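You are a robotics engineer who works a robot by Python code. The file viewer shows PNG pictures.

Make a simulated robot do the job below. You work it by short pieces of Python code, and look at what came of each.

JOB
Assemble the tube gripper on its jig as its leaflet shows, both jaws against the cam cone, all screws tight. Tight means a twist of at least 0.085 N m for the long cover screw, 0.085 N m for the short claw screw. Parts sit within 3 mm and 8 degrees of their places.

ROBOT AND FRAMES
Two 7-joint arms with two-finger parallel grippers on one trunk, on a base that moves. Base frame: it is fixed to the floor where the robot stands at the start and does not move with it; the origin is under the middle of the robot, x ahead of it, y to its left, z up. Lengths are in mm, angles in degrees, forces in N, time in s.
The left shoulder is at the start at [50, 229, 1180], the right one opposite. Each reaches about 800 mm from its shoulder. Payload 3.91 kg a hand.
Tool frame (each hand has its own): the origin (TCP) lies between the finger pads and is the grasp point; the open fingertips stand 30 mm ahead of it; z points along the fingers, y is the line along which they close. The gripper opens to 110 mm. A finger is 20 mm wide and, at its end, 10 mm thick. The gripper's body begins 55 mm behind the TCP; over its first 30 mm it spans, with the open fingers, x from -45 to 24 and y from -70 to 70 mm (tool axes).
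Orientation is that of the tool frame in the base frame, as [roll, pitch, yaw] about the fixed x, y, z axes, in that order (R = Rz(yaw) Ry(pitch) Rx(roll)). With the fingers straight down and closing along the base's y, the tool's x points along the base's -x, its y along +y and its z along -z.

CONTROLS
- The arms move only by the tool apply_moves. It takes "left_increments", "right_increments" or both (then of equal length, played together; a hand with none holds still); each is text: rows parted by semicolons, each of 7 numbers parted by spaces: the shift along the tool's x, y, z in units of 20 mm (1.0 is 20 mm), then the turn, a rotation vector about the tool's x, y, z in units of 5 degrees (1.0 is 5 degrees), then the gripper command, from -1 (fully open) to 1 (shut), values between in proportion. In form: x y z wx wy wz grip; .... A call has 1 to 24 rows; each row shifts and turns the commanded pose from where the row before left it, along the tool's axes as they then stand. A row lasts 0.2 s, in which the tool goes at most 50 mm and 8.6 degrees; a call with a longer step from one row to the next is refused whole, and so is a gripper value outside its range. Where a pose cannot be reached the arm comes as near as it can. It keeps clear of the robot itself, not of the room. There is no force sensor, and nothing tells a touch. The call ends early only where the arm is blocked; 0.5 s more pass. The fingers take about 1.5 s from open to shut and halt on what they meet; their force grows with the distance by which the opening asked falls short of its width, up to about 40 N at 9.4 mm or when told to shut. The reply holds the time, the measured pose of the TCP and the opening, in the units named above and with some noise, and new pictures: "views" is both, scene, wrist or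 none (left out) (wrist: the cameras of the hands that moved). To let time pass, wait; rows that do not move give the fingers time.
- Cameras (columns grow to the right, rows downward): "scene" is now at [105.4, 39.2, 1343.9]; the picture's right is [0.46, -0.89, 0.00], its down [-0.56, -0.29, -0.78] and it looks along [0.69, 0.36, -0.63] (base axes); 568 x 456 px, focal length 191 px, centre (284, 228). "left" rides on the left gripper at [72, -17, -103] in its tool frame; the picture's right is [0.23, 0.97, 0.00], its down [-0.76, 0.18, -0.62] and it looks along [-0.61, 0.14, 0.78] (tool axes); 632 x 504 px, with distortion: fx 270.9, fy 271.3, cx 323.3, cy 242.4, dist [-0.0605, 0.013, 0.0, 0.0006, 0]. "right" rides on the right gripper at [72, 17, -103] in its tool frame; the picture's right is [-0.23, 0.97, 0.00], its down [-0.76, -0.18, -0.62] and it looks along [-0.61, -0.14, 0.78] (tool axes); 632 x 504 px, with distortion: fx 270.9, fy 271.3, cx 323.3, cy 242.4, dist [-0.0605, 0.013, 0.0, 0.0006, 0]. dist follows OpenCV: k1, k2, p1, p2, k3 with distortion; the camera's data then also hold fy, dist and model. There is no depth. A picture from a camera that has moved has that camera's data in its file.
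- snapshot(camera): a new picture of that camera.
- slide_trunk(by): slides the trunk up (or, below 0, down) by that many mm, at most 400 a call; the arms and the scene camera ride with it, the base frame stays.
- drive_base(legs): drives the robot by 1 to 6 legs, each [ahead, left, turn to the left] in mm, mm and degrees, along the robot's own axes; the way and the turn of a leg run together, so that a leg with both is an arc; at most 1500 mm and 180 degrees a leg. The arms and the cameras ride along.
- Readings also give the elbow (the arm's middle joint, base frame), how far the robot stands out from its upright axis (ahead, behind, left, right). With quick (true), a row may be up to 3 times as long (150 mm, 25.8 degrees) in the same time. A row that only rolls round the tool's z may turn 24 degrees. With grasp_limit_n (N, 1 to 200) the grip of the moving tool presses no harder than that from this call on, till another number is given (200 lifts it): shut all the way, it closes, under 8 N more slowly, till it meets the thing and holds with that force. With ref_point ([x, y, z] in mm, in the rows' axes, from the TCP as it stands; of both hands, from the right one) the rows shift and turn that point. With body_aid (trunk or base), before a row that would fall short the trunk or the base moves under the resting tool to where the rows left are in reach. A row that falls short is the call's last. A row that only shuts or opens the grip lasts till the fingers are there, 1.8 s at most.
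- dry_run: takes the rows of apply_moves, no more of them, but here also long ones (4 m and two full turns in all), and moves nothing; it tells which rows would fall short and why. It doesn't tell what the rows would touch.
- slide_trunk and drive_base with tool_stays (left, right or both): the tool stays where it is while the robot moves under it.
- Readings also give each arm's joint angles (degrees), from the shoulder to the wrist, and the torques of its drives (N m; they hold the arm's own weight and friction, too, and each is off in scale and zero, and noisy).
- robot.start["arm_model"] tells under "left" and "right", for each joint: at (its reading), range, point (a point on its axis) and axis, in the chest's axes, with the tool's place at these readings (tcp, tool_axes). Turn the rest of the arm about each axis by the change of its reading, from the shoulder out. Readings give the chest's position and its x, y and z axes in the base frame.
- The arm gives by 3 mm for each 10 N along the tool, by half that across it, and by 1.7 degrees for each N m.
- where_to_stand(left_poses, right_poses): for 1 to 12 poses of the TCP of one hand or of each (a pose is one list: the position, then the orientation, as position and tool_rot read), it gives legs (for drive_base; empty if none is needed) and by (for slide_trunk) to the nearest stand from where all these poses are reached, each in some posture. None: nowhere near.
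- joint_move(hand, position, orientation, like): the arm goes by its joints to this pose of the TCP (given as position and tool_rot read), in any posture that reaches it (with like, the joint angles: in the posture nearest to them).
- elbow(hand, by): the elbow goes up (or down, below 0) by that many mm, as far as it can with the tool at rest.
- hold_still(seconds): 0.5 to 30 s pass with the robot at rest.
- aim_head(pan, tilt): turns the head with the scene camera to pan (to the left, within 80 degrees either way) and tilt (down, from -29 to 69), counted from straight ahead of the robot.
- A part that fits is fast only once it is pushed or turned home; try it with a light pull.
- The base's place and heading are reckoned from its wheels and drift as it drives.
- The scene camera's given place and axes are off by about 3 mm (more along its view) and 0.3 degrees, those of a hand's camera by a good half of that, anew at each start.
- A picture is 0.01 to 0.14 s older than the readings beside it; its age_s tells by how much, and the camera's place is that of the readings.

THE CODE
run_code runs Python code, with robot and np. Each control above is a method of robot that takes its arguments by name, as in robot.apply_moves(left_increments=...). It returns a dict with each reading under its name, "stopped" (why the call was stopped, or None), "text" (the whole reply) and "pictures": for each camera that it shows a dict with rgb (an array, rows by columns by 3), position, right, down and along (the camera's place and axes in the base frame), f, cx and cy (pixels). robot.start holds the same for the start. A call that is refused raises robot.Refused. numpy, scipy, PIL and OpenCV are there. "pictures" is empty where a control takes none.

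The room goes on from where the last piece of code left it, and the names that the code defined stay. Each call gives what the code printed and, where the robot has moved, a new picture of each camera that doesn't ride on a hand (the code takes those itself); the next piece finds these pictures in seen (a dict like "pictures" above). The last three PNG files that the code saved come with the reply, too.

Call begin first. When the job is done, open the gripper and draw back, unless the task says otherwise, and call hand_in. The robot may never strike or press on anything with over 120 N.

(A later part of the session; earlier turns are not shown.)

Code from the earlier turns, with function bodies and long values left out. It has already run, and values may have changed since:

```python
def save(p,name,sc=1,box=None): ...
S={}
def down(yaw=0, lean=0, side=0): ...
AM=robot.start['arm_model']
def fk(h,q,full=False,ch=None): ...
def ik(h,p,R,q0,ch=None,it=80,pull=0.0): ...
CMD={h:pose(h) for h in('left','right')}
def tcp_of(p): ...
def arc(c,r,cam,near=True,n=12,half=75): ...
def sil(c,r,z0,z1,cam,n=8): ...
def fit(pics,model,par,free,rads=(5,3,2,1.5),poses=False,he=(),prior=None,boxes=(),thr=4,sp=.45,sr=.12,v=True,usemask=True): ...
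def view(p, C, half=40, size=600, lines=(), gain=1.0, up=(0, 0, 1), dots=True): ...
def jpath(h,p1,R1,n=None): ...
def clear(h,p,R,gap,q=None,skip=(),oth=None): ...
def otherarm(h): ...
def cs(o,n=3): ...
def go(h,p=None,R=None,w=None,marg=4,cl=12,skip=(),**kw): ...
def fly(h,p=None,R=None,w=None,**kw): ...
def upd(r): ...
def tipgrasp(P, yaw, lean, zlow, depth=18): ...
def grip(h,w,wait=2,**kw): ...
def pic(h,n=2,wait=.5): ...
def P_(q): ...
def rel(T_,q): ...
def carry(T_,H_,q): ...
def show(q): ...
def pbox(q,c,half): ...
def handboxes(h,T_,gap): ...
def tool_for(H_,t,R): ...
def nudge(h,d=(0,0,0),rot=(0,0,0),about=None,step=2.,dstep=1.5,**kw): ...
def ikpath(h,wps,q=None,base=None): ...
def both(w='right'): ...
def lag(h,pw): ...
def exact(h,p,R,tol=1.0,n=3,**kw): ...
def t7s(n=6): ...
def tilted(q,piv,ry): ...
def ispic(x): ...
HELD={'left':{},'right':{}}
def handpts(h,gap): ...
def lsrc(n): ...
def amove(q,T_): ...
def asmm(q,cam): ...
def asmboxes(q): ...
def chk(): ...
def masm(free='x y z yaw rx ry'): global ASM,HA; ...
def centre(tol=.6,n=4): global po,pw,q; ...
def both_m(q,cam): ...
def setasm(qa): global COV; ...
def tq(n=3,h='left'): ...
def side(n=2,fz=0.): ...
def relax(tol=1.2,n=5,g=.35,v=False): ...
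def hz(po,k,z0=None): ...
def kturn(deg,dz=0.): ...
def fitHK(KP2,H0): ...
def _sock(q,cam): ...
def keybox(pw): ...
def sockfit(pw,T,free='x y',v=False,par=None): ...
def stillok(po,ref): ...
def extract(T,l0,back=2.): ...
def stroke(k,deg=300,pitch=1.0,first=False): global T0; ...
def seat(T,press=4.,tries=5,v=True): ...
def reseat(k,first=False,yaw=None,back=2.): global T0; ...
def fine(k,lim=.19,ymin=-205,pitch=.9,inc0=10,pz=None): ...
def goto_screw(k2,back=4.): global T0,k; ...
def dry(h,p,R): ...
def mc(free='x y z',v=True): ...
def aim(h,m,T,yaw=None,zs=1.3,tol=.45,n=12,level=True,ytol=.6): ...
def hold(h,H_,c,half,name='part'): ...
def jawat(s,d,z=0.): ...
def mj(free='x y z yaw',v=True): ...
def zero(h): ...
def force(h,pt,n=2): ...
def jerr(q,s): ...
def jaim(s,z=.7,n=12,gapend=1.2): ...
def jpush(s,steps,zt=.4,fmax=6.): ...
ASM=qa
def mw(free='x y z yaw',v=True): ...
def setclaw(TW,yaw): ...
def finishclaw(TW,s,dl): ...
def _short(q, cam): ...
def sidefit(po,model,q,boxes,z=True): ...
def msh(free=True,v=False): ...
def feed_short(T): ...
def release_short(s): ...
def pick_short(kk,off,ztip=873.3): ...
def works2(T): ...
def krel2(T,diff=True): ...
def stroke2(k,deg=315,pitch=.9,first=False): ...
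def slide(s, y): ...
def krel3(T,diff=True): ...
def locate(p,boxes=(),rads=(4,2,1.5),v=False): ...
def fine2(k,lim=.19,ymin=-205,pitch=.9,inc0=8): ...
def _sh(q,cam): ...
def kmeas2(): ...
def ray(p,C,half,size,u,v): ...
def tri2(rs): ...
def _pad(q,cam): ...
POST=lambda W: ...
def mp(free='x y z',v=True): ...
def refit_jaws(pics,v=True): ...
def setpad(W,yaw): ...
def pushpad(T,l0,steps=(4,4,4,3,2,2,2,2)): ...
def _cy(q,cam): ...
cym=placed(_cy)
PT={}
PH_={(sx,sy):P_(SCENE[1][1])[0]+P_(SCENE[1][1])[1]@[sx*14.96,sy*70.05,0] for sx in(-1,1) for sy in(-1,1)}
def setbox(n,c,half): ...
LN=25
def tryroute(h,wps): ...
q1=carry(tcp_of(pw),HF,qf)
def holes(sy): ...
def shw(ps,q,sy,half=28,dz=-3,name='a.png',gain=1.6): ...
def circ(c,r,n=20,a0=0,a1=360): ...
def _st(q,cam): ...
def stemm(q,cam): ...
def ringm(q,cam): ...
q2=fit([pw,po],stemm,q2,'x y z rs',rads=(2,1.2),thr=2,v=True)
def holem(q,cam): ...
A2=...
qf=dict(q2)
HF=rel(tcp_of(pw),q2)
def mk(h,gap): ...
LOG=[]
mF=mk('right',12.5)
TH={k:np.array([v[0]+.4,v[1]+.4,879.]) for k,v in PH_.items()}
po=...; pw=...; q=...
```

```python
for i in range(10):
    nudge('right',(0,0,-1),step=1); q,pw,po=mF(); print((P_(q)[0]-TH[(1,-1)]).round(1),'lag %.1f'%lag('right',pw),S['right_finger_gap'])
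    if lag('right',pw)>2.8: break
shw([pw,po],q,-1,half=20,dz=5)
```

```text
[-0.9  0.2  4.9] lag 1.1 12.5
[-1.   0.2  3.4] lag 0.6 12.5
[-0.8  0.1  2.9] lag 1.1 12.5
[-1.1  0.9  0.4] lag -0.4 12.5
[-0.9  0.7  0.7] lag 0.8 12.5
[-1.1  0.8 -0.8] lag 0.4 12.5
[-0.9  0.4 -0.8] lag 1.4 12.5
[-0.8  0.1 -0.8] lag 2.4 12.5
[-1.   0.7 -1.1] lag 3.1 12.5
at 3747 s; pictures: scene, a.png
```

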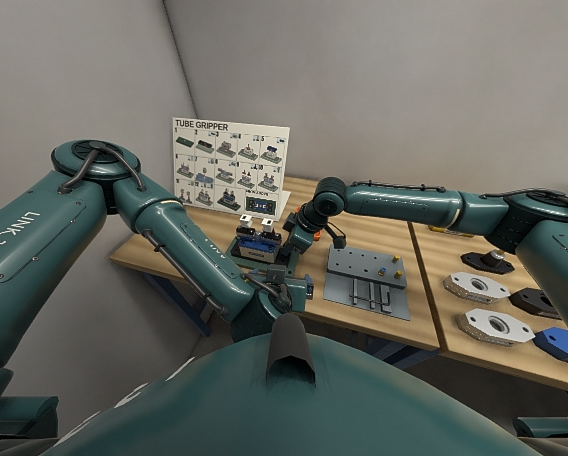

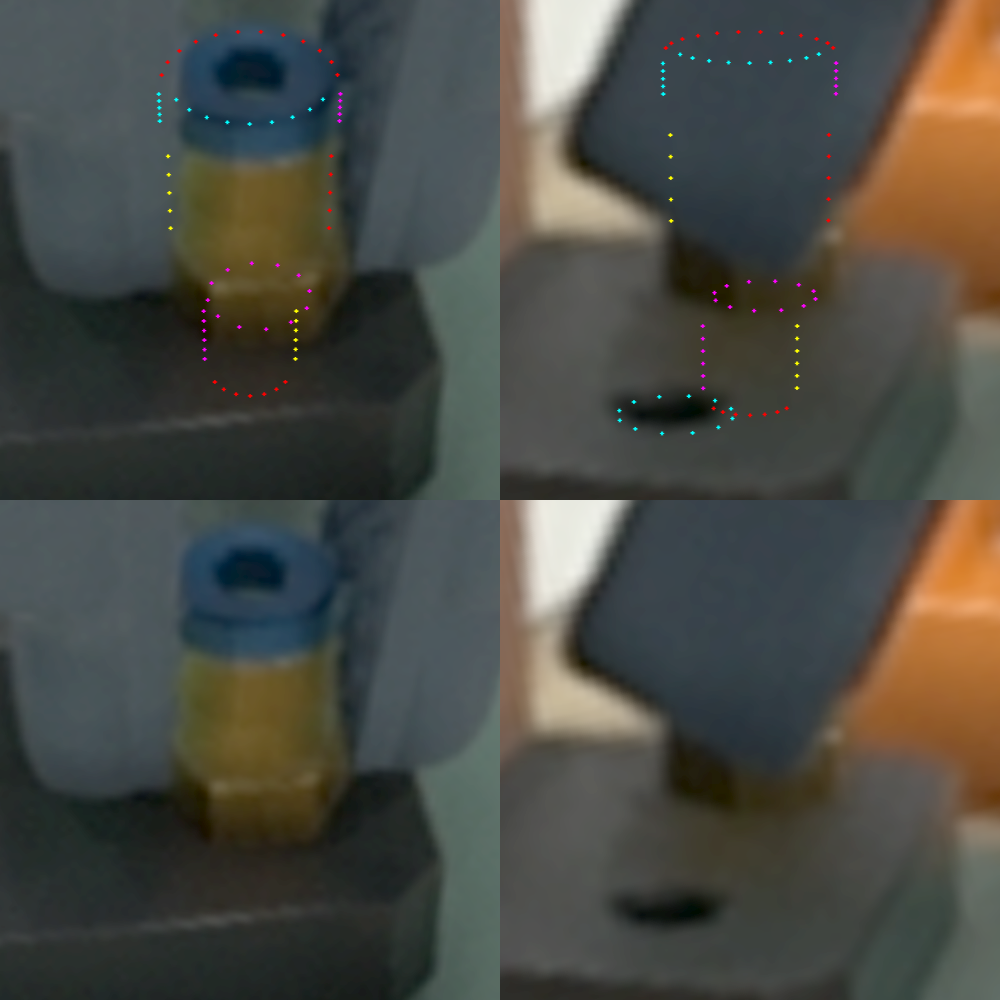

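```python
def st():
    q,pw,po=mF(); print((P_(q)[0]-TH[KEYH]).round(1),'lag %.1f'%lag(HH,pw),S[HH+'_finger_gap']); return q,pw,po
KEYH=(1,-1); HH='right'
for i in range(2):
    nudge('right',(0,0,-1),step=1); q,pw,po=st()
pa=(pw,po)
nudge('right',(0,0,5),step=1); q,pw,po=st()
for i in range(3):
    nudge('right',(0,0,1),step=1); q,pw,po=st()
C=TH[KEYH]+[0,0,6]
save(np.vstack([np.hstack([np.array(view(p,C,half=18,size=500,gain=1.8)) for p in ps]) for ps in(pa,(pw,po))]),'a.png')
```

```text
[-0.9  0.2 -1.1] lag 4.0 12.5
[-1.4  1.6 -1.5] lag 4.7 12.5
[-0.6 -0.5 -0.5] lag 0.6 12.5
[-0.8  0.1 -0.6] lag -0.4 12.5
[-0.7 -0.3 -0.8] lag -1.6 12.5
[-0.8  0.1 -0.8] lag -2.6 12.5
at 3753 s; pictures: scene, a.png
```

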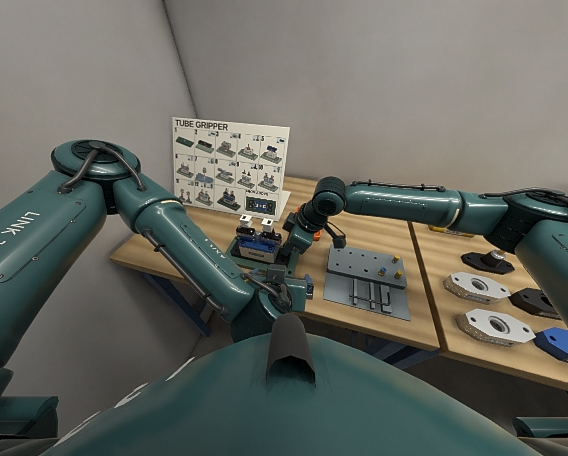

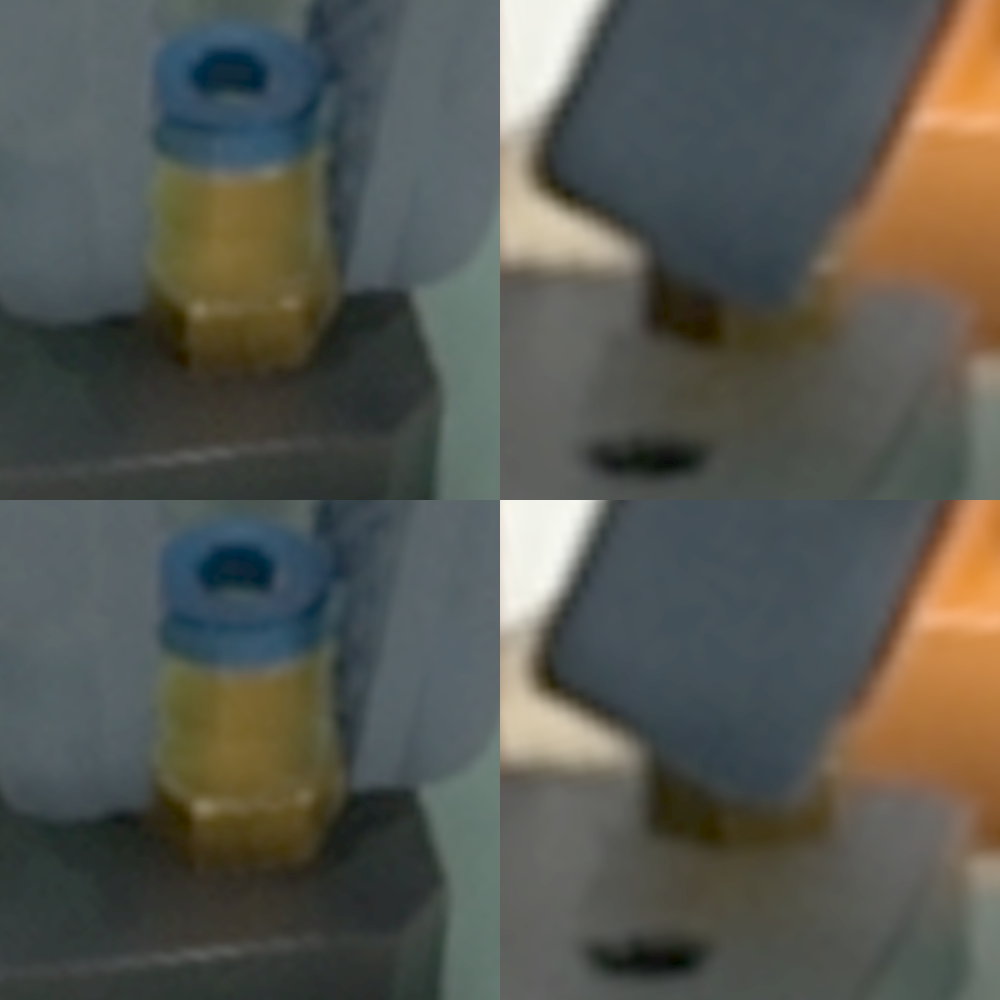

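```python
nudge('right',(0,0,-5.5),step=1.5); q,pw,po=st()
nudge('right',(0,0,2.5),step=1.5); q,pw,po=st()
grip('right',21); HELD['right'].clear()
nudge('right',(0,-8,8),step=3); nudge('right',(0,-25,14),step=6)
pw,po=both('right'); locate(pw,handboxes('right',tcp_of(pw),21)); locate(po,handboxes('right',tcp_of(pw),21))
qa=dict(PT['f1'],x=TH[KEYH][0],y=TH[KEYH][1],z=879.,stem=0.)
qa=fit([pw,po],cym,qa,'x y z',rads=(2,1.2),thr=2,v=True,boxes=handboxes('right',tcp_of(pw),21)[:2]); FIN={'f1':qa}
C=TH[KEYH]+[-5,0,8]
save(np.vstack([np.hstack([np.array(view(p,C,half=28,size=500,gain=1.6,lines=(cym(qa,p['position'])+holes(-1) if l else ()))) for p in (pw,po)]) for l in(1,0)]),'a.png')
```

```text
[-0.9  0.1 -1.4] lag 2.2 12.5
[-1.   0.5 -1.4] lag -0.2 12.5
x=664.16(0.18) y=68.00(0.18) z=878.70(0.16) | n [26, 40] med px [0.24 0.45]
at 3760 s; pictures: scene, a.png
```

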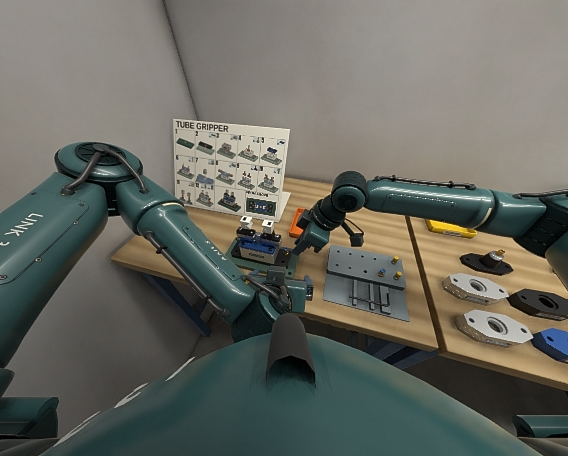

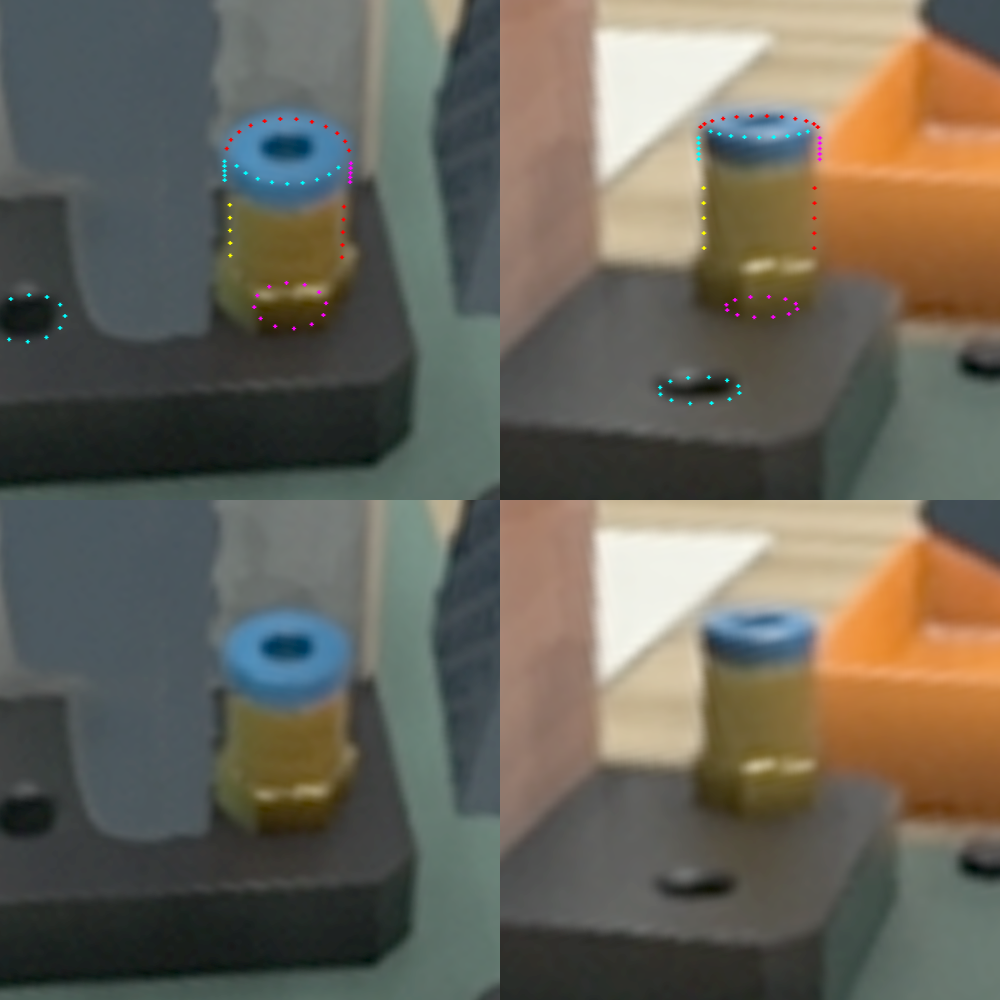

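```python
setbox('fin1',(664.2,68,890),(7.5,7.5,11))
TH[(-1,-1)]=np.array([634.3,68.3,879.])
def fetch(h,k,yaw,ln,zl=5.0,wopen=30,via=()):
    q=PT[k]; pg,Rg=tipgrasp((q['x'],q['y']),yaw,ln,869.7+zl,20)
    for p,R in via: fly(h,p,Rg if R is None else R,step=20)
    fly(h,pg+[0,0,45],Rg,w=wopen,step=20,cl=10,skip=('fit','sil'))
    pr=pic(h); locate(pr,handboxes(h,tcp_of(pr),wopen),v=True); q2,w=sidefit(pr,cym,q,[],z=False); print('side',w)
    exact(h,pg+[0,0,20],Rg,step=8,cl=4,skip=('fit','sil'))
    go(h,pg+[0,0,1],Rg,step=4,cl=2,skip=('fit','sil','keyst')); upd(robot.hold_still(seconds=.5))
    for i in range(3):
        pr=pic(h); q2,w=sidefit(pr,cym,q,[],z=False); e=tcp_of(pr)[0]-pg-[q2['x']-q['x'],0,0]; print('err',e.round(1),'side %.1f'%w['s'])
        if abs(e[0])<.5 and abs(e[1])<1.2 and abs(e[2])<1.3: break
        nudge(h,-.75*e,step=1); upd(robot.hold_still(seconds=.5))
    C=np.array([q['x'],q['y'],q['z']+11])
    save(np.hstack([np.array(view(pr,C,half=30,size=550,gain=1.5,lines=cym(q2,pr['position']))),np.array(view(pr,C,half=30,size=550,gain=1.5))]),'a.png')
    return q2,pr
qg,pr=fetch('right','f2',90,LN,via=[((665,-30,965),None)])
```

```text
located right n 14 vs reading [ 0.05 -0.09 -0.19] [-0.07  0.   -0.02]
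side {'s': np.float64(0.12134396414774945), 'dz': 0.0}
err [0.1 1.2 2.9] side 1.2
err [ 0.   0.5 -0.1] side 0.5
at 3773 s; pictures: scene, a.png
```

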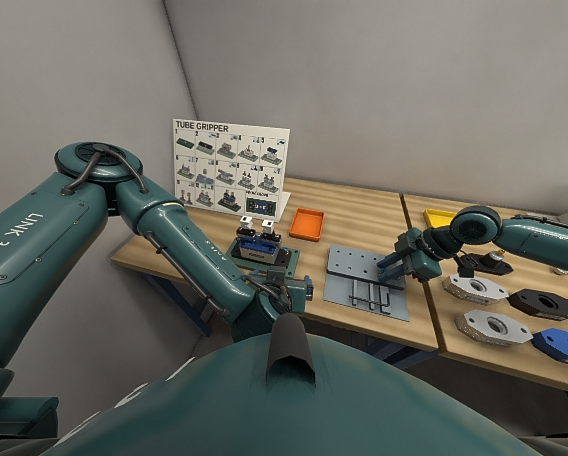

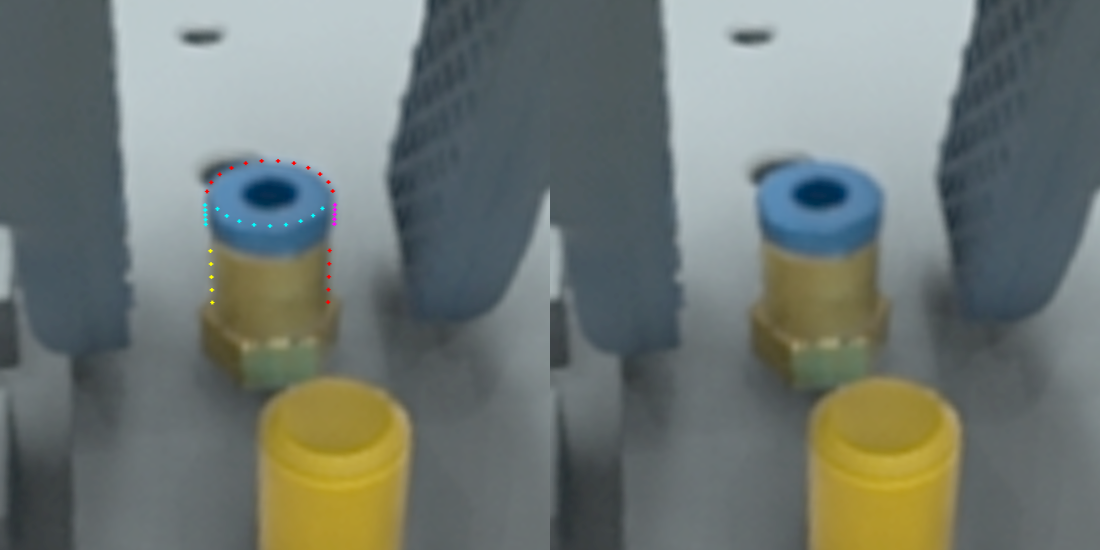

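```python
g=grip('right',0,grasp_limit_n=25); pb=pic('right'); print('gap',g)
qf=dict(qg,rx=0.,ry=0.,rs=3.8); HF=rel(tcp_of(pb),qf); print(HF[0])
go('right',CMD['right'][0]+[0,0,14],step=2,cl=2,skip=('fit','keyst','rack'))
go('right',CMD['right'][0]+[0,0,35],step=6,cl=2,skip=('fit','keyst','rack'))
hold('right',HF,(0,0,7),(7,7,15),'fitting'); setbox('fit',(668.7,-226.6,872.5),(8,8,22.5))
KEYH=(-1,-1); Th=TH[KEYH]
pt,Rt=tool_for(HF,Th+[0,-22,18],np.eye(3))
fly('right',(650,-60,965),Rt,step=20); fly('right',pt+[0,-20,6],Rt,step=15); fly('right',pt,Rt,step=6,cl=6)
pw,po=both('right'); q1=carry(tcp_of(pw),HF,qf); bx=[pbox(q1,(0,0,7),(8,8,16))]
locate(pw,bx+handboxes('right',tcp_of(pw),12.5),v=True); locate(po,bx+handboxes('right',tcp_of(pw),12.5),v=True)
q1=carry(tcp_of(pw),HF,qf); print(show(q1))
q2=fit([pw,po],stemm,q1,'x y z',rads=(3,2,1.2),thr=2,v=True)
shw([pw,po],q2,-1,half=32)
```

```text
gap 12.6
[ 7.55  0.3  36.85]
located right n 92 vs reading [ 1.69 -0.89 -0.36] [-0.07 -0.14 -0.1 ]
located left n 315 vs reading [ 0.24 -0.85 -0.38] [-0.08  0.08 -0.13]
x 635.34 y 44.17 z 897.06 yaw -0.03 rx -0.21 ry -0.05
x=635.69(0.18) y=44.88(0.17) z=896.00(0.18) | n [16, 21] med px [0.19 0.2 ]
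at 3785 s; pictures: scene, a.png
```

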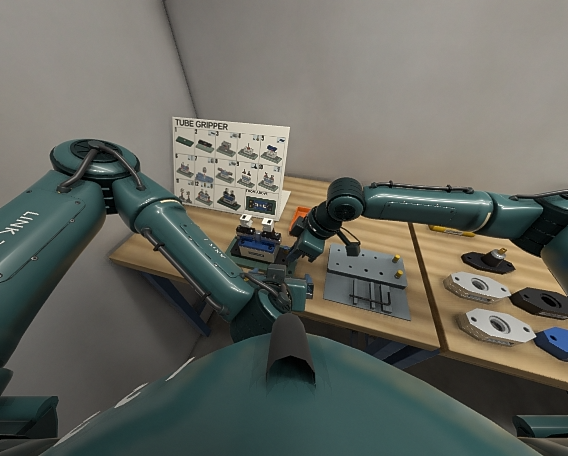

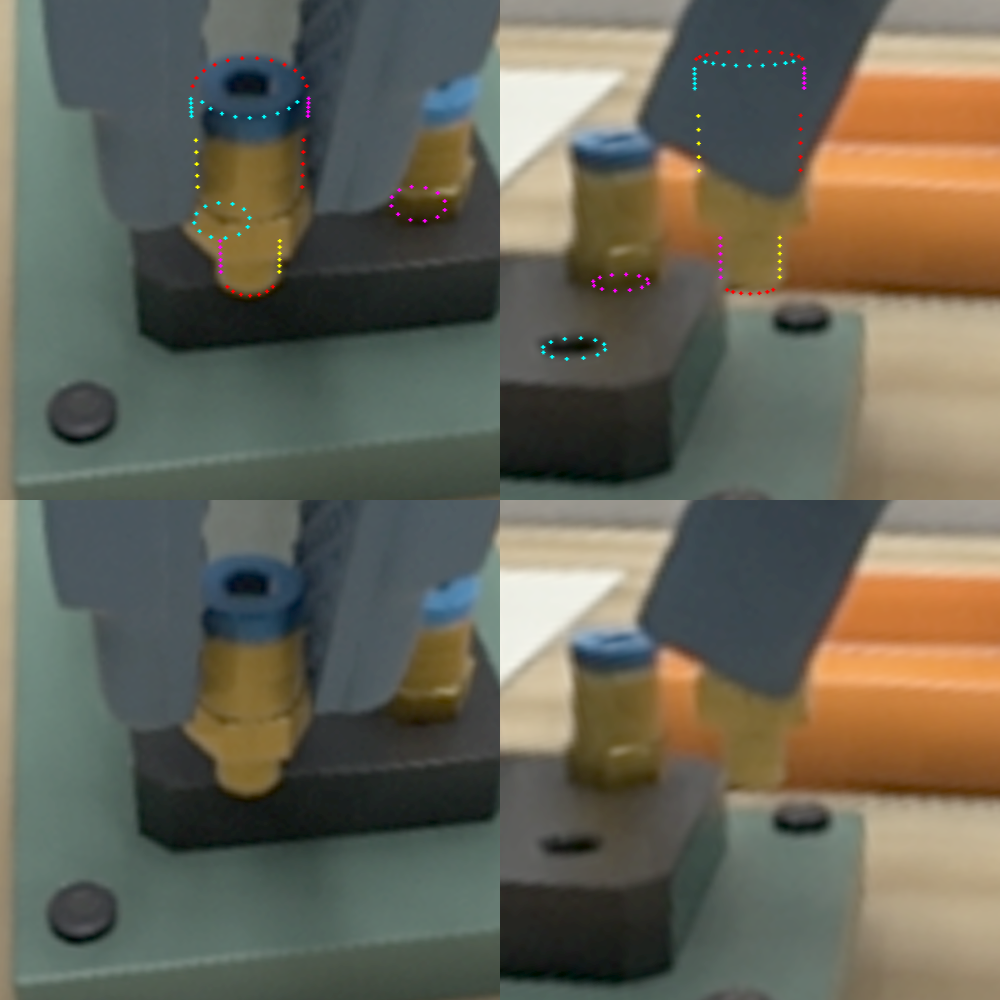

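```python
q2['y']-=.55; q2['x']-=.2; q2['z']+=.4; qf=dict(q2); HF=rel(tcp_of(pw),q2); print(HF[0])
LOG=[]
nudge('right',(-1.0,19,-3.5),step=3)
q,pw,po=aim('right',mF,TH[KEYH]+[0,0,8],zs=1.7,tol=.45,level=False,n=10); print(LOG, 'lag',lag('right',pw))
def holes(sy): return [circ(TH[(sx,sy)],4.15,12) for sx in(-1,1)]
shw([pw,po],q,-1,half=20)
```

```text
[ 7.68  0.15 37.52]
aim [ 1.2 -4.6  4.5] [ 0.5 -1.9  4.4] [-0.5 -2.3  3.5] [ 0.1 -1.1  3. ] [ 1.1 -0.7  1.9] [ 0.  -0.9  0.9] [-0.2  0.2  1.8]
[-0.12, -0.28, -0.12, -1.69, 0.0, 0.18, 0.1] lag -0.021826400126883527
at 3794 s; pictures: scene, a.png
```

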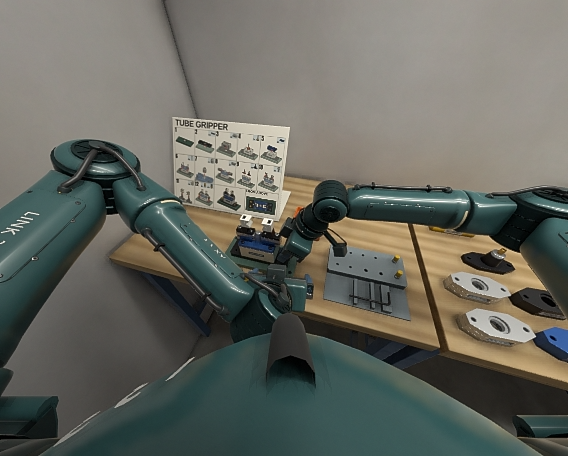

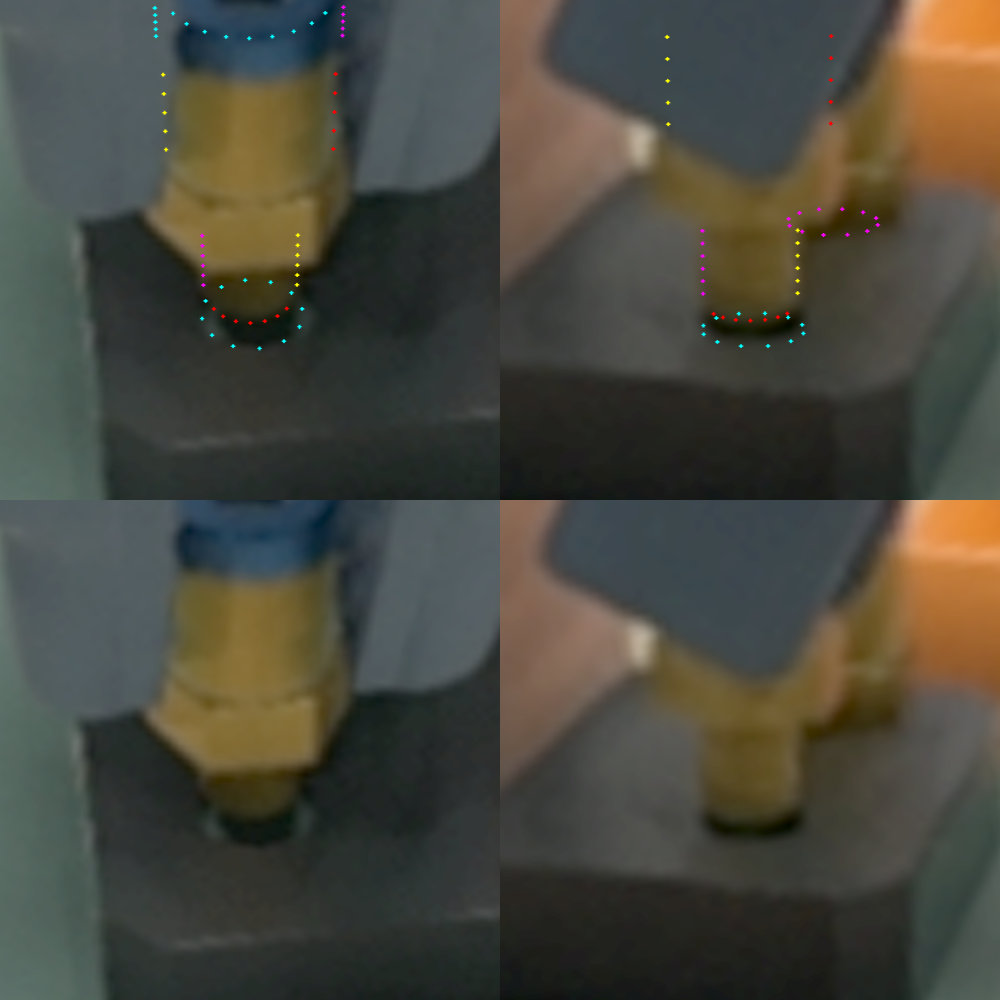

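```python
nudge('right',(.4,0,-1),step=1); q,pw,po=st()
for i in range(16):
    nudge('right',(0,0,-1),step=1); q,pw,po=st()
    e=P_(q)[0]-TH[KEYH]
    if lag('right',pw)>(4.0 if e[2]<1 else 2.6): break
shw([pw,po],q,-1,half=20,dz=5)
```

```text
[-0.8  1.   9. ] lag 0.2 12.6
[0.4 1.2 8.3] lag 0.5 12.6
[0.3 1.2 8. ] lag 1.2 12.6
[0.3 1.1 7.8] lag 2.0 12.6
[0.6 1.  7.3] lag 2.5 12.6
[0.7 0.8 6.9] lag 3.1 12.6
at 3800 s; pictures: scene, a.png
```

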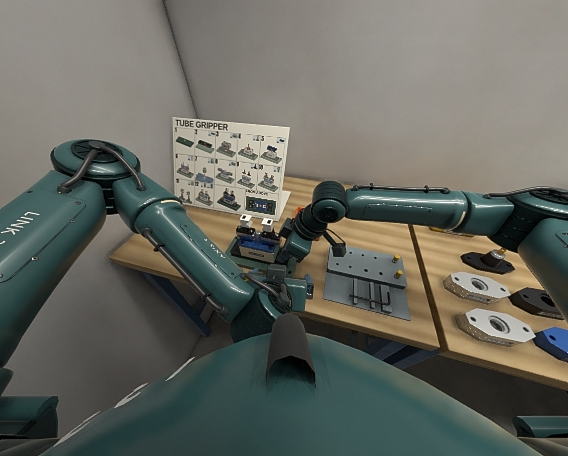

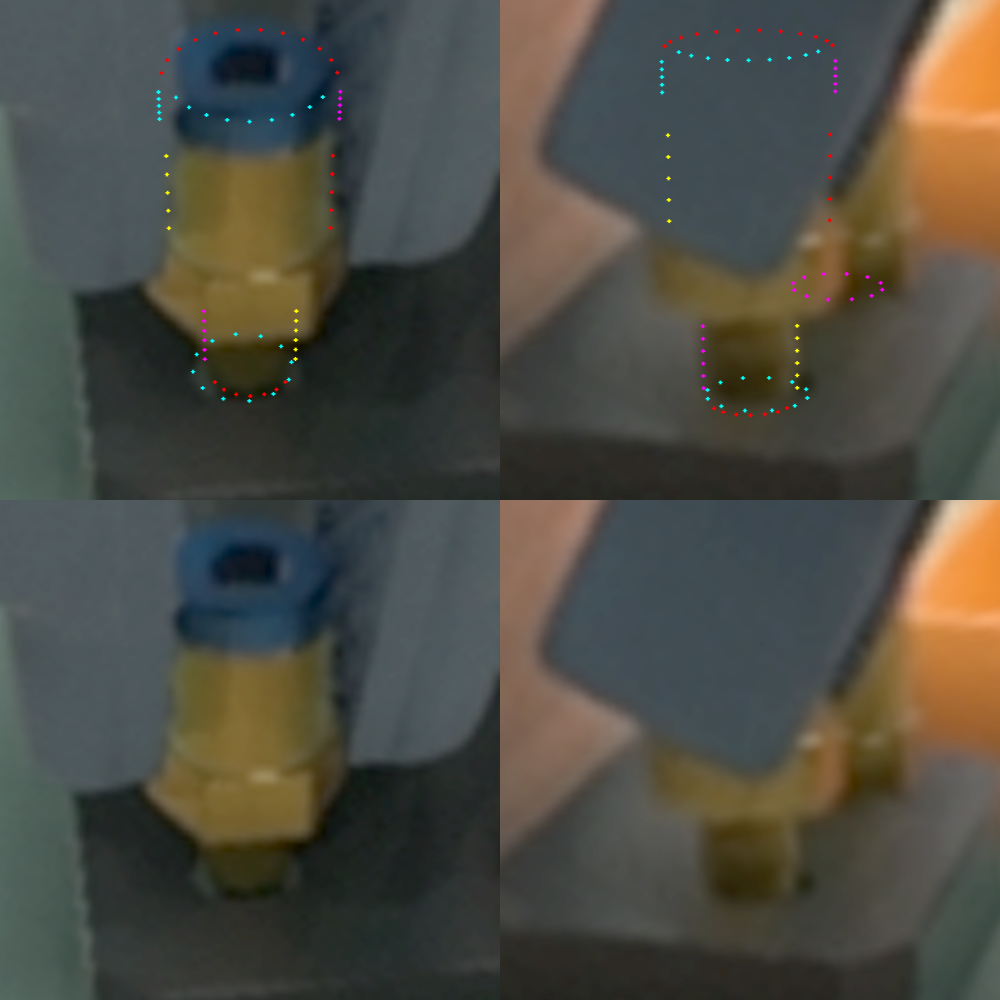

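```python
nudge('right',(-.2,-.9,1.5),step=1); q,pw,po=st()
for i in range(14):
    nudge('right',(0,0,-1),step=1); q,pw,po=st()
    e=P_(q)[0]-TH[KEYH]
    if lag('right',pw)>(4.0 if e[2]<1 else 2.9): break
shw([pw,po],q,-1,half=20,dz=5)
```

```text
[-2.4  1.1  6.5] lag 1.2 12.6
[0.7 0.2 4.3] lag 0.0 12.6
[ 0.8 -0.1  3.1] lag -0.2 12.6
[0.6 0.6 2.2] lag -0.1 12.6
[0.7 0.1 2.2] lag 0.9 12.6
[0.5 1.3 0.1] lag -0.2 12.6
[ 0.6  0.6 -0.1] lag 0.6 12.6
[ 0.8 -0.3 -0.1] lag 1.6 12.6
[ 0.7 -0.8 -0.1] lag 2.6 12.6
[ 0.5 -0.  -0.2] lag 3.4 12.6
[ 0.4  0.6 -0.2] lag 4.5 12.6
at 3811 s; pictures: scene, a.png
```

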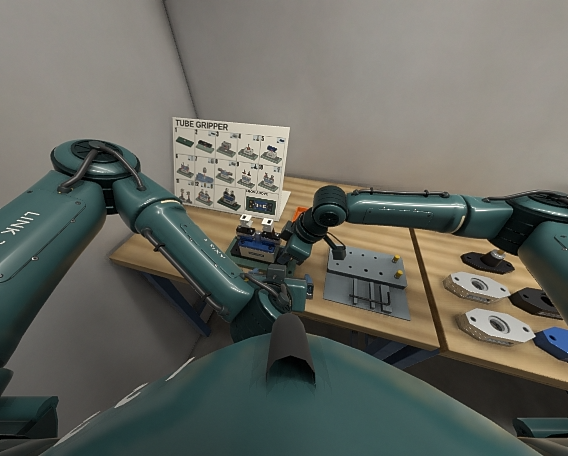

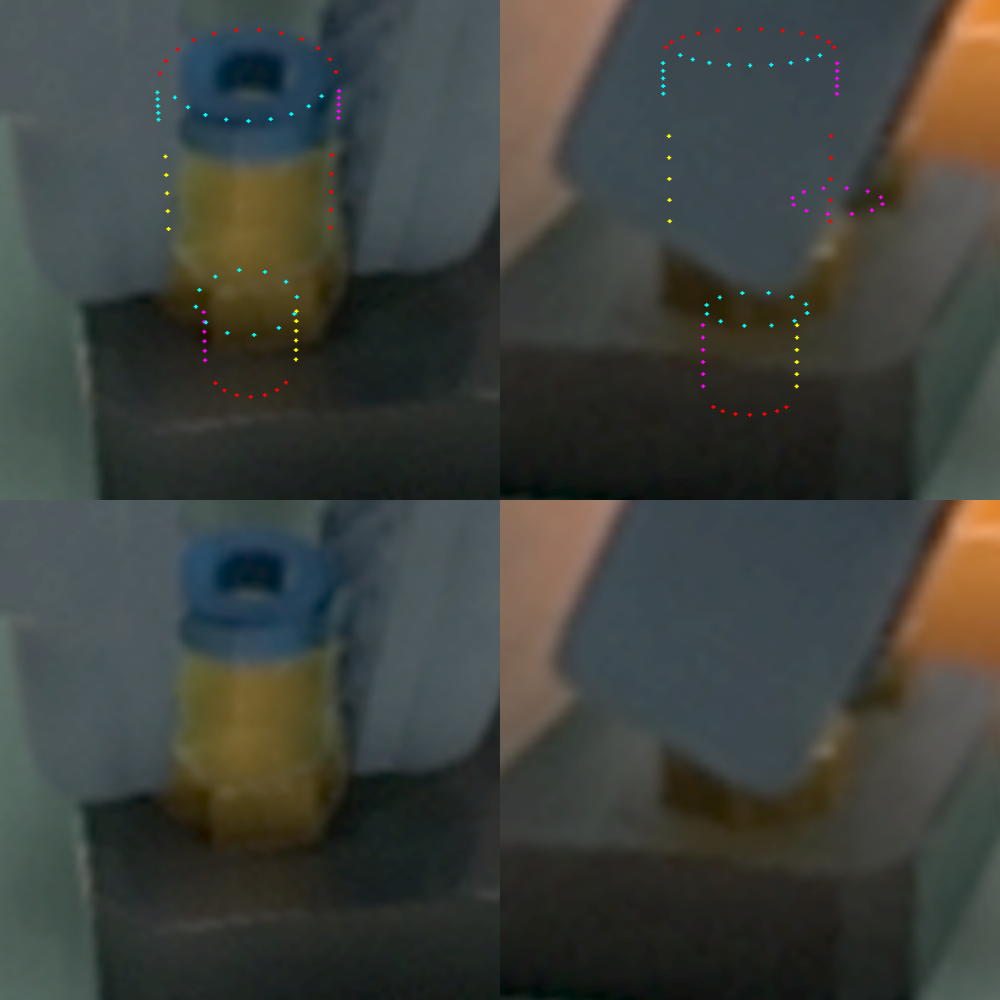

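```python
nudge('right',(0,0,4),step=1.5); q,pw,po=st()
grip('right',19.5); HELD['right'].clear()
nudge('right',(0,-8,7),step=3); nudge('right',(0,-28,14),step=6)
grip('right',44)
pw,po=both('right'); locate(pw,handboxes('right',tcp_of(pw),44)); locate(po,handboxes('right',tcp_of(pw),44))
for k,kh in (('f1',(1,-1)),('f2',(-1,-1))):
    qa=dict(PT[k],x=TH[kh][0],y=TH[kh][1],z=879.,stem=0.)
    FIN[k]=fit([pw,po],cym,qa,'x y z',rads=(2,1.2),thr=2,v=True,boxes=handboxes('right',tcp_of(pw),44)[:2])
setbox('fin2',(634.5,68,890),(7.5,7.5,11))
C=np.array([650,68,887.])
save(np.vstack([np.hstack([np.array(view(p,C,half=32,size=500,gain=1.6,lines=(cym(FIN['f1'],p['position'])+cym(FIN['f2'],p['position']) if l else ()))) for p in (pw,po)]) for l in(1,0)]),'a.png')
```

```text
[ 0.8 -1.2 -0.3] lag 0.3 12.6
x=664.31(0.22) y=68.69(0.20) z=878.60(0.18) | n [13, 37] med px [0.31 0.31]
x=634.42(0.13) y=68.02(0.13) z=878.47(0.14) | n [39, 40] med px [0.43 0.16]
at 3817 s; pictures: scene, a.png
```

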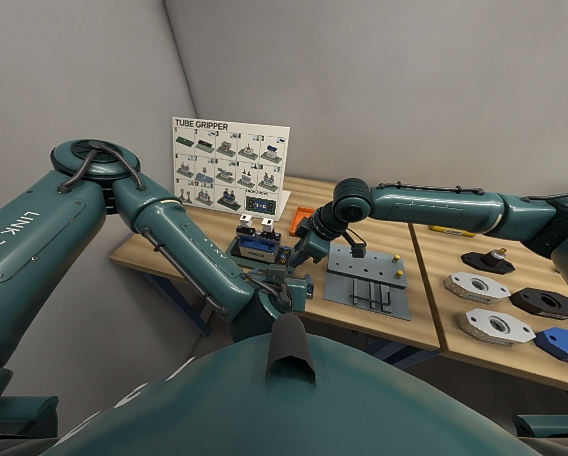

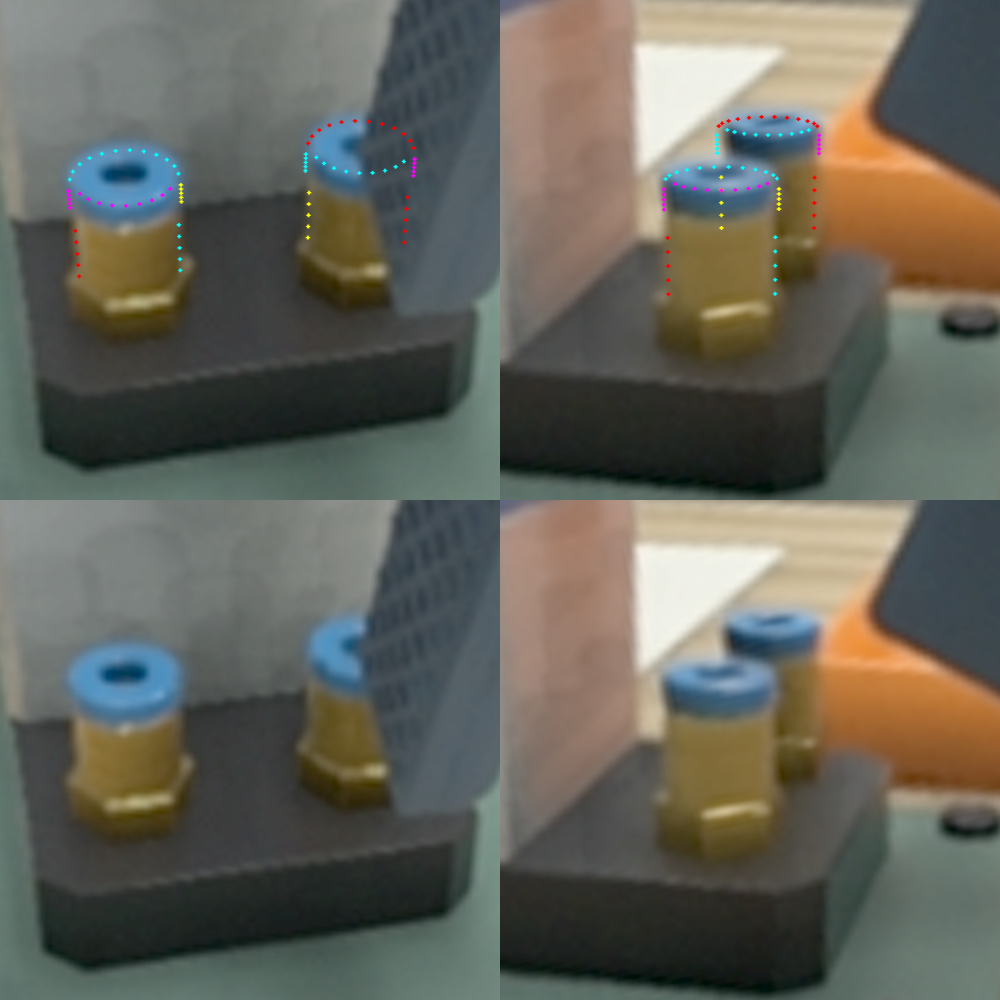

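```python
q0=np.array([80,-10,-95,65,97,-55,-33.]); rg=np.array(AM['left']['range'])
for k in('y1','y2'):
    for ln in (25,30,35,40):
        row=[]
        for yaw in (-130,-110,-90,-70,-50,-30):
            p,R=tipgrasp((PT[k]['x'],PT[k]['y']),yaw,ln,869.7+5,20); q,e=ik('left',p,R,q0,it=60); m=np.minimum(q-rg[:,0],rg[:,1]-q)
            row.append('%d: e%.0f m%.0f(q%d) q4 %.0f'%(yaw,e,m.min(),m.argmin()+1,q[3]))
        print(k,ln,' | '.join(row))
```

```text
y1 25 -130: e371 m0(q2) q4 2 | -110: e142 m0(q2) q4 32 | -90: e145 m0(q2) q4 34 | -70: e84 m0(q2) q4 45 | -50: e80 m0(q2) q4 51 | -30: e119 m0(q2) q4 53
y1 30 -130: e335 m0(q2) q4 5 | -110: e131 m0(q2) q4 30 | -90: e99 m0(q2) q4 36 | -70: e25 m0(q2) q4 50 | -50: e29 m0(q2) q4 57 | -30: e78 m0(q2) q4 58
y1 35 -130: e304 m0(q2) q4 6 | -110: e110 m0(q2) q4 29 | -90: e52 m0(q2) q4 39 | -70: e0 m2(q2) q4 55 | -50: e0 m1(q2) q4 63 | -30: e43 m0(q2) q4 63
y1 40 -130: e277 m0(q2) q4 7 | -110: e300 m0(q2) q4 2 | -90: e5 m0(q2) q4 42 | -70: e0 m5(q2) q4 60 | -50: e0 m3(q2) q4 67 | -30: e15 m0(q2) q4 67
y2 25 -130: e261 m0(q2) q4 21 | -110: e106 m0(q2) q4 40 | -90: e23 m0(q2) q4 54 | -70: e0 m0(q2) q4 63 | -50: e17 m0(q2) q4 67 | -30: e61 m0(q2) q4 67
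y2 30 -130: e273 m0(q2) q4 16 | -110: e76 m0(q2) q4 41 | -90: e0 m2(q2) q4 57 | -70: e0 m3(q2) q4 67 | -50: e0 m1(q2) q4 72 | -30: e32 m0(q2) q4 71
y2 35 -130: e263 m0(q2) q4 14 | -110: e48 m0(q2) q4 41 | -90: e0 m5(q2) q4 60 | -70: e0 m7(q2) q4 71 | -50: e0 m4(q2) q4 77 | -30: e10 m0(q2) q4 76
y2 40 -130: e288 m0(q2) q4 8 | -110: e22 m0(q2) q4 41 | -90: e0 m8(q2) q4 62 | -70: e0 m9(q2) q4 75 | -50: e0 m6(q2) q4 80 | -30: e0 m1(q2) q4 79
at 3817 s; pictures: none, as the robot has not moved
```

```python
q0=np.array(S['right_joint angles'],float); rg=np.array(AM['right']['range'])
for ln in (-20,-25,-30):
    for yaw in (90,):
        for k in((-1,1),(1,1)):
            p,R=tipgrasp(PH_[k],yaw,ln,879+5,20); q=ikpath('right',[(np.array([650,50,1050.]),down(90,0)),(p+[0,0,100],R),(p,R)])[-1]; e=np.linalg.norm(fk('right',q)[0]-p)
            print(ln,yaw,k,p.round(1),np.round(q),'e %.1f'%e,cs(clear('right',p,R,20,q),3))
        for k in('y1','y2'):
            p,R=tipgrasp((PT[k]['x'],PT[k]['y']),yaw,ln,869.7+5,20); q,e=ik('right',p,R,q0); print(k,p.round(1),np.round(q),'e %.1f'%e,cs(clear('right',p,R,30,q,('fit','sil')),3))
for ln in (35,40,45):
    for k in((-1,1),(1,1)):
        p,R=tipgrasp(PH_[k],-90,ln,879+5,20); q,e=ik('left',p,R,[80,45,-92,90,110,-68,-68.]); print('left',ln,k,p.round(1),np.round(q),'e %.1f'%e,cs(clear('left',p,R,20,q),4))
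```

```text
Traceback (most recent call last):
  File "code342", line 5, in <module>
    p,R=tipgrasp(PH_[k],yaw,ln,879+5,20); q=ikpath('right',[(np.array([650,50,1050.]),down(90,0)),(p+[0,0,100],R),(p,R)])[-1]; e=np.linalg.norm(fk('right',q)[0]-p)
                                                                                                                                                ~~^^^^^^^^^^^
  File "code13", line 10, in fk
    Ri=Rot.from_rotvec(ax*np.radians(q[i]-m['at'][i])).as_matrix()
                                     ~^^^
TypeError: 'int' object is not subscriptable
at 3817 s; pictures: none, as the robot has not moved
```

```python
print(ikpath('right',[(np.array([650,50,1050.]),down(90,0))]))
for ln in (-20,-25,-30):
    for yaw in (90,):
        for k in((-1,1),(1,1)):
            p,R=tipgrasp(PH_[k],yaw,ln,879+5,20); o=ikpath('right',[(np.array([650,50,1050.]),down(90,0)),(p+[0,0,100],R),(p,R)]); q=o[0]; e=np.linalg.norm(fk('right',q)[0]-p)
            print(ln,yaw,k,p.round(1),np.round(q),'e %.1f'%e,cs(clear('right',p,R,20,q),3))
        for k in('y1','y2'):
            p,R=tipgrasp((PT[k]['x'],PT[k]['y']),yaw,ln,869.7+5,20); q,e=ik('right',p,R,q0); print(k,p.round(1),np.round(q),'e %.1f'%e,cs(clear('right',p,R,30,q,('fit','sil')),3))
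for ln in (35,40,45):
    for k in((-1,1),(1,1)):
        p,R=tipgrasp(PH_[k],-90,ln,879+5,20); q,e=ik('left',p,R,[80,45,-92,90,110,-68,-68.]); print('left',ln,k,p.round(1),np.round(q),'e %.1f'%e,cs(clear('left',p,R,20,q),4))
```

```text
(array([ 99.77,  18.31, -87.49,  95.33,  99.78, -94.64,   3.14]), np.float64(20.359551199895847))
-20 90 (-1, 1) [636.1 215.  915.6] [  84.  -23. -100.   24.   88. -102.  -17.] e 106.3 fing-boss 5, fing-stack 9, fing-jawL 9
-20 90 (1, 1) [666.  214.7 915.6] [  73.  -23. -108.    2.   84. -100.  -59.] e 219.1 fing-boss 5, fing-stack 9, fing-jawL 9
y1 [ 717.8 -220.7  906.3] [  90.   52. -104.  107.   79.  -95.  -19.] e 0.0 fing-rack 5, fing-table 25, fing-keyst 54
y2 [ 668.9 -219.8  906.3] [  90.   55. -105.  117.   79.  -97.  -11.] e 0.0 fing-rack 5, fing-keyst 6, fing-table 25
-25 90 (-1, 1) [636.1 216.6 915.4] [  82.  -23. -103.   10.   87. -106.  -24.] e 180.2 fing-boss 4, fing-stack 8, fing-jawL 12
-25 90 (1, 1) [666.  216.3 915.4] [  79.  -23. -108.    2.   87. -105.  -37.] e 209.0 fing-boss 4, fing-stack 8, fing-jawL 11
y1 [ 717.8 -219.1  906.1] [  91.   49. -106.  105.   79.  -99.  -17.] e 0.0 fing-rack 5, fing-table 25, fing-keyst 54
y2 [ 668.9 -218.2  906.1] [  91.   52. -107.  116.   79. -100.   -9.] e 0.0 fing-rack 5, fing-keyst 6, fing-table 25
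-30 90 (-1, 1) [636.1 218.2 915. ] [  42.  -23. -124.    2.   74. -102. -101.] e 399.9 fore-table -99, wrist-table -59, fore-jig -3
-30 90 (1, 1) [666.  217.9 915. ] [  82.  -23. -108.    2.   88. -109.  -29.] e 209.7 fing-boss 4, fing-stack 8, fing-jawL 13
y1 [ 717.8 -217.5  905.7] [  91.   46. -108.  103.   79. -102.  -16.] e 0.0 fing-rack 5, fing-table 25, fing-keyst 53
y2 [ 668.9 -216.6  905.7] [  91.   48. -109.  114.   79. -103.   -7.] e 0.0 fing-rack 5, fing-keyst 6, fing-table 25
left 35 (-1, 1) [636.1 219.6 914.3] [ 78.  48. -90.  93. 115. -67. -70.] e 0.0 fing-boss 4, fing-stack 8, fing-clawL 15, fing-jawL 15
left 35 (1, 1) [666.  219.4 914.3] [ 79.  43. -89.  85. 116. -69. -72.] e 0.0 fing-boss 4, fing-stack 7, fing-clawL 14, fing-jawL 15
left 40 (-1, 1) [636.1 221.  913.4] [ 76.  49. -88.  91. 119. -67. -75.] e 0.0 fing-boss 4, fing-stack 8, fing-clawL 15, fing-jig 16
left 40 (1, 1) [666.  220.7 913.4] [ 76.  44. -87.  83. 120. -69. -77.] e 0.0 fing-boss 4, fing-stack 7, fing-clawL 14, fing-postL 15
left 45 (-1, 1) [636.1 222.3 912.3] [ 73.  50. -86.  88. 124. -67. -79.] e 0.0 fing-boss 4, fing-stack 8, fing-clawL 15, fing-jig 15
left 45 (1, 1) [666.  222.  912.3] [ 74.  44. -86.  80. 125. -69. -81.] e 0.0 fing-boss 4, fing-stack 7, fing-clawL 14, fing-postL 15
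at 3817 s; pictures: none, as the robot has not moved
```

```python
fly('right',(640,-60,990),down(85,25),step=20)
fly('right',(640,-250,1060),down(70,20))
fly('right',(600,-430,1070),down(55,15)); print(S['right_joint angles'])
fly('left',(562,70,1000),down(-5,30),step=15); print(S['left_joint angles'])
fly('left',(600,-20,1030),down(-45,35),w=40); print(S['left_joint angles'])
for yaw,ln in((-70,40),(-60,40),(-70,45),(-70,36)):
    p,R=tipgrasp((PT['y1']['x'],PT['y1']['y']),yaw,ln,869.7+5,20)
    print(yaw,ln,dry('left',p+[0,0,45],R),dry('left',p,R),np.round(jpath('left',p,R)[-1][0]),cs(clear('left',p,R,30,jpath('left',p,R)[-1][0],('sil',),otherarm('left')),4))
```

```text
[91.7, 115.9, -71.1, 121.5, 108.6, -95.0, -30.6]
[105.0, 24.5, -101.8, 134.7, 65.0, -77.2, 94.6]
[104.9, 19.9, -97.7, 121.5, 74.2, -55.3, 49.6]
-70 40 OK OK [  80.  -18. -100.   60.   92.  -40.  -10.] fing-rack 5, fing-fit 7, fing-table 25, cam-rack 45
-60 40 OK OK [  83.  -18. -104.   65.   80.  -37.   14.] fing-rack 5, fing-fit 6, fing-table 25, cam-keyst 44
-70 45 OK OK [  79.  -15. -101.   64.   91.  -33.   -9.] fing-rack 5, fing-fit 6, fing-table 25, cam-rack 33
-70 36 OK OK [  81.  -20. -100.   57.   93.  -44.  -10.] fing-rack 5, fing-fit 7, fing-table 25, fing-keyst 50
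at 3829 s; pictures: scene
```

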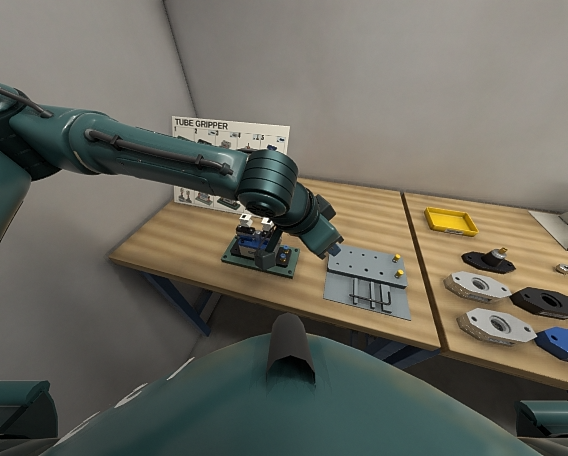

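```python
def fetch(h,k,yaw,ln,zl=5.0,wopen=30,via=()):
    q=PT[k]; pg,Rg=tipgrasp((q['x'],q['y']),yaw,ln,869.7+zl,20)
    for p,R in via: fly(h,p,Rg if R is None else R,step=20)
    fly(h,pg+[0,0,45],Rg,w=wopen,step=20,cl=10,skip=('fit','sil'),marg=2)
    pr=pic(h); locate(pr,handboxes(h,tcp_of(pr),wopen),v=True); q2,w=sidefit(pr,cym,q,[],z=False); print('side',w)
    exact(h,pg+[0,0,24],Rg,step=8,cl=4,skip=('fit','sil'),marg=2)
    go(h,pg+[0,0,1],Rg,step=4,cl=2,skip=('fit','sil','keyst'),marg=2); upd(robot.hold_still(seconds=.5))
    for i in range(4):
        pr=pic(h); q2,w=sidefit(pr,cym,q,[],z=False); e=tcp_of(pr)[0]-pg-[q2['x']-q['x'],q2['y']-q['y'],0]; print('err',e.round(1),'lat %.1f side %.1f'%(e@Rg[:,1],w['s']))
        if abs(e@Rg[:,1])<.5 and np.abs(e).max()<1.3 or i==3: break
        nudge(h,-.75*e,step=1); upd(robot.hold_still(seconds=.5))
    C=np.array([q['x'],q['y'],q['z']+11])
    save(np.hstack([np.array(view(pr,C,half=30,size=550,gain=1.3,lines=cym(q2,pr['position']))),np.array(view(pr,C,half=30,size=550,gain=1.3))]),'a.png')
    return q2,pr
qg,pr=fetch('left','y1',-70,40,zl=4.5,wopen=28,via=[((690,-130,990),None)])
print(S['left_joint angles'])
```

```text
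located left n 0 vs reading [0. 0. 0.] [ 0.  0. -0.]
side {'s': np.float64(1.3296759540406258), 'dz': 0.0}
err [1.  0.6 2.4] lat 1.2 side -0.2
err [-2.5 -1.8 -1.1] lat -3.0 side 1.7
err [-0.5 -0.4  0.7] lat -0.6 side 0.8
err [-0.5  0.5  0.3] lat -0.4 side 1.2
[79.0, -17.3, -98.5, 60.1, 90.2, -40.4, -10.2]
at 3845 s; pictures: scene, a.png
```

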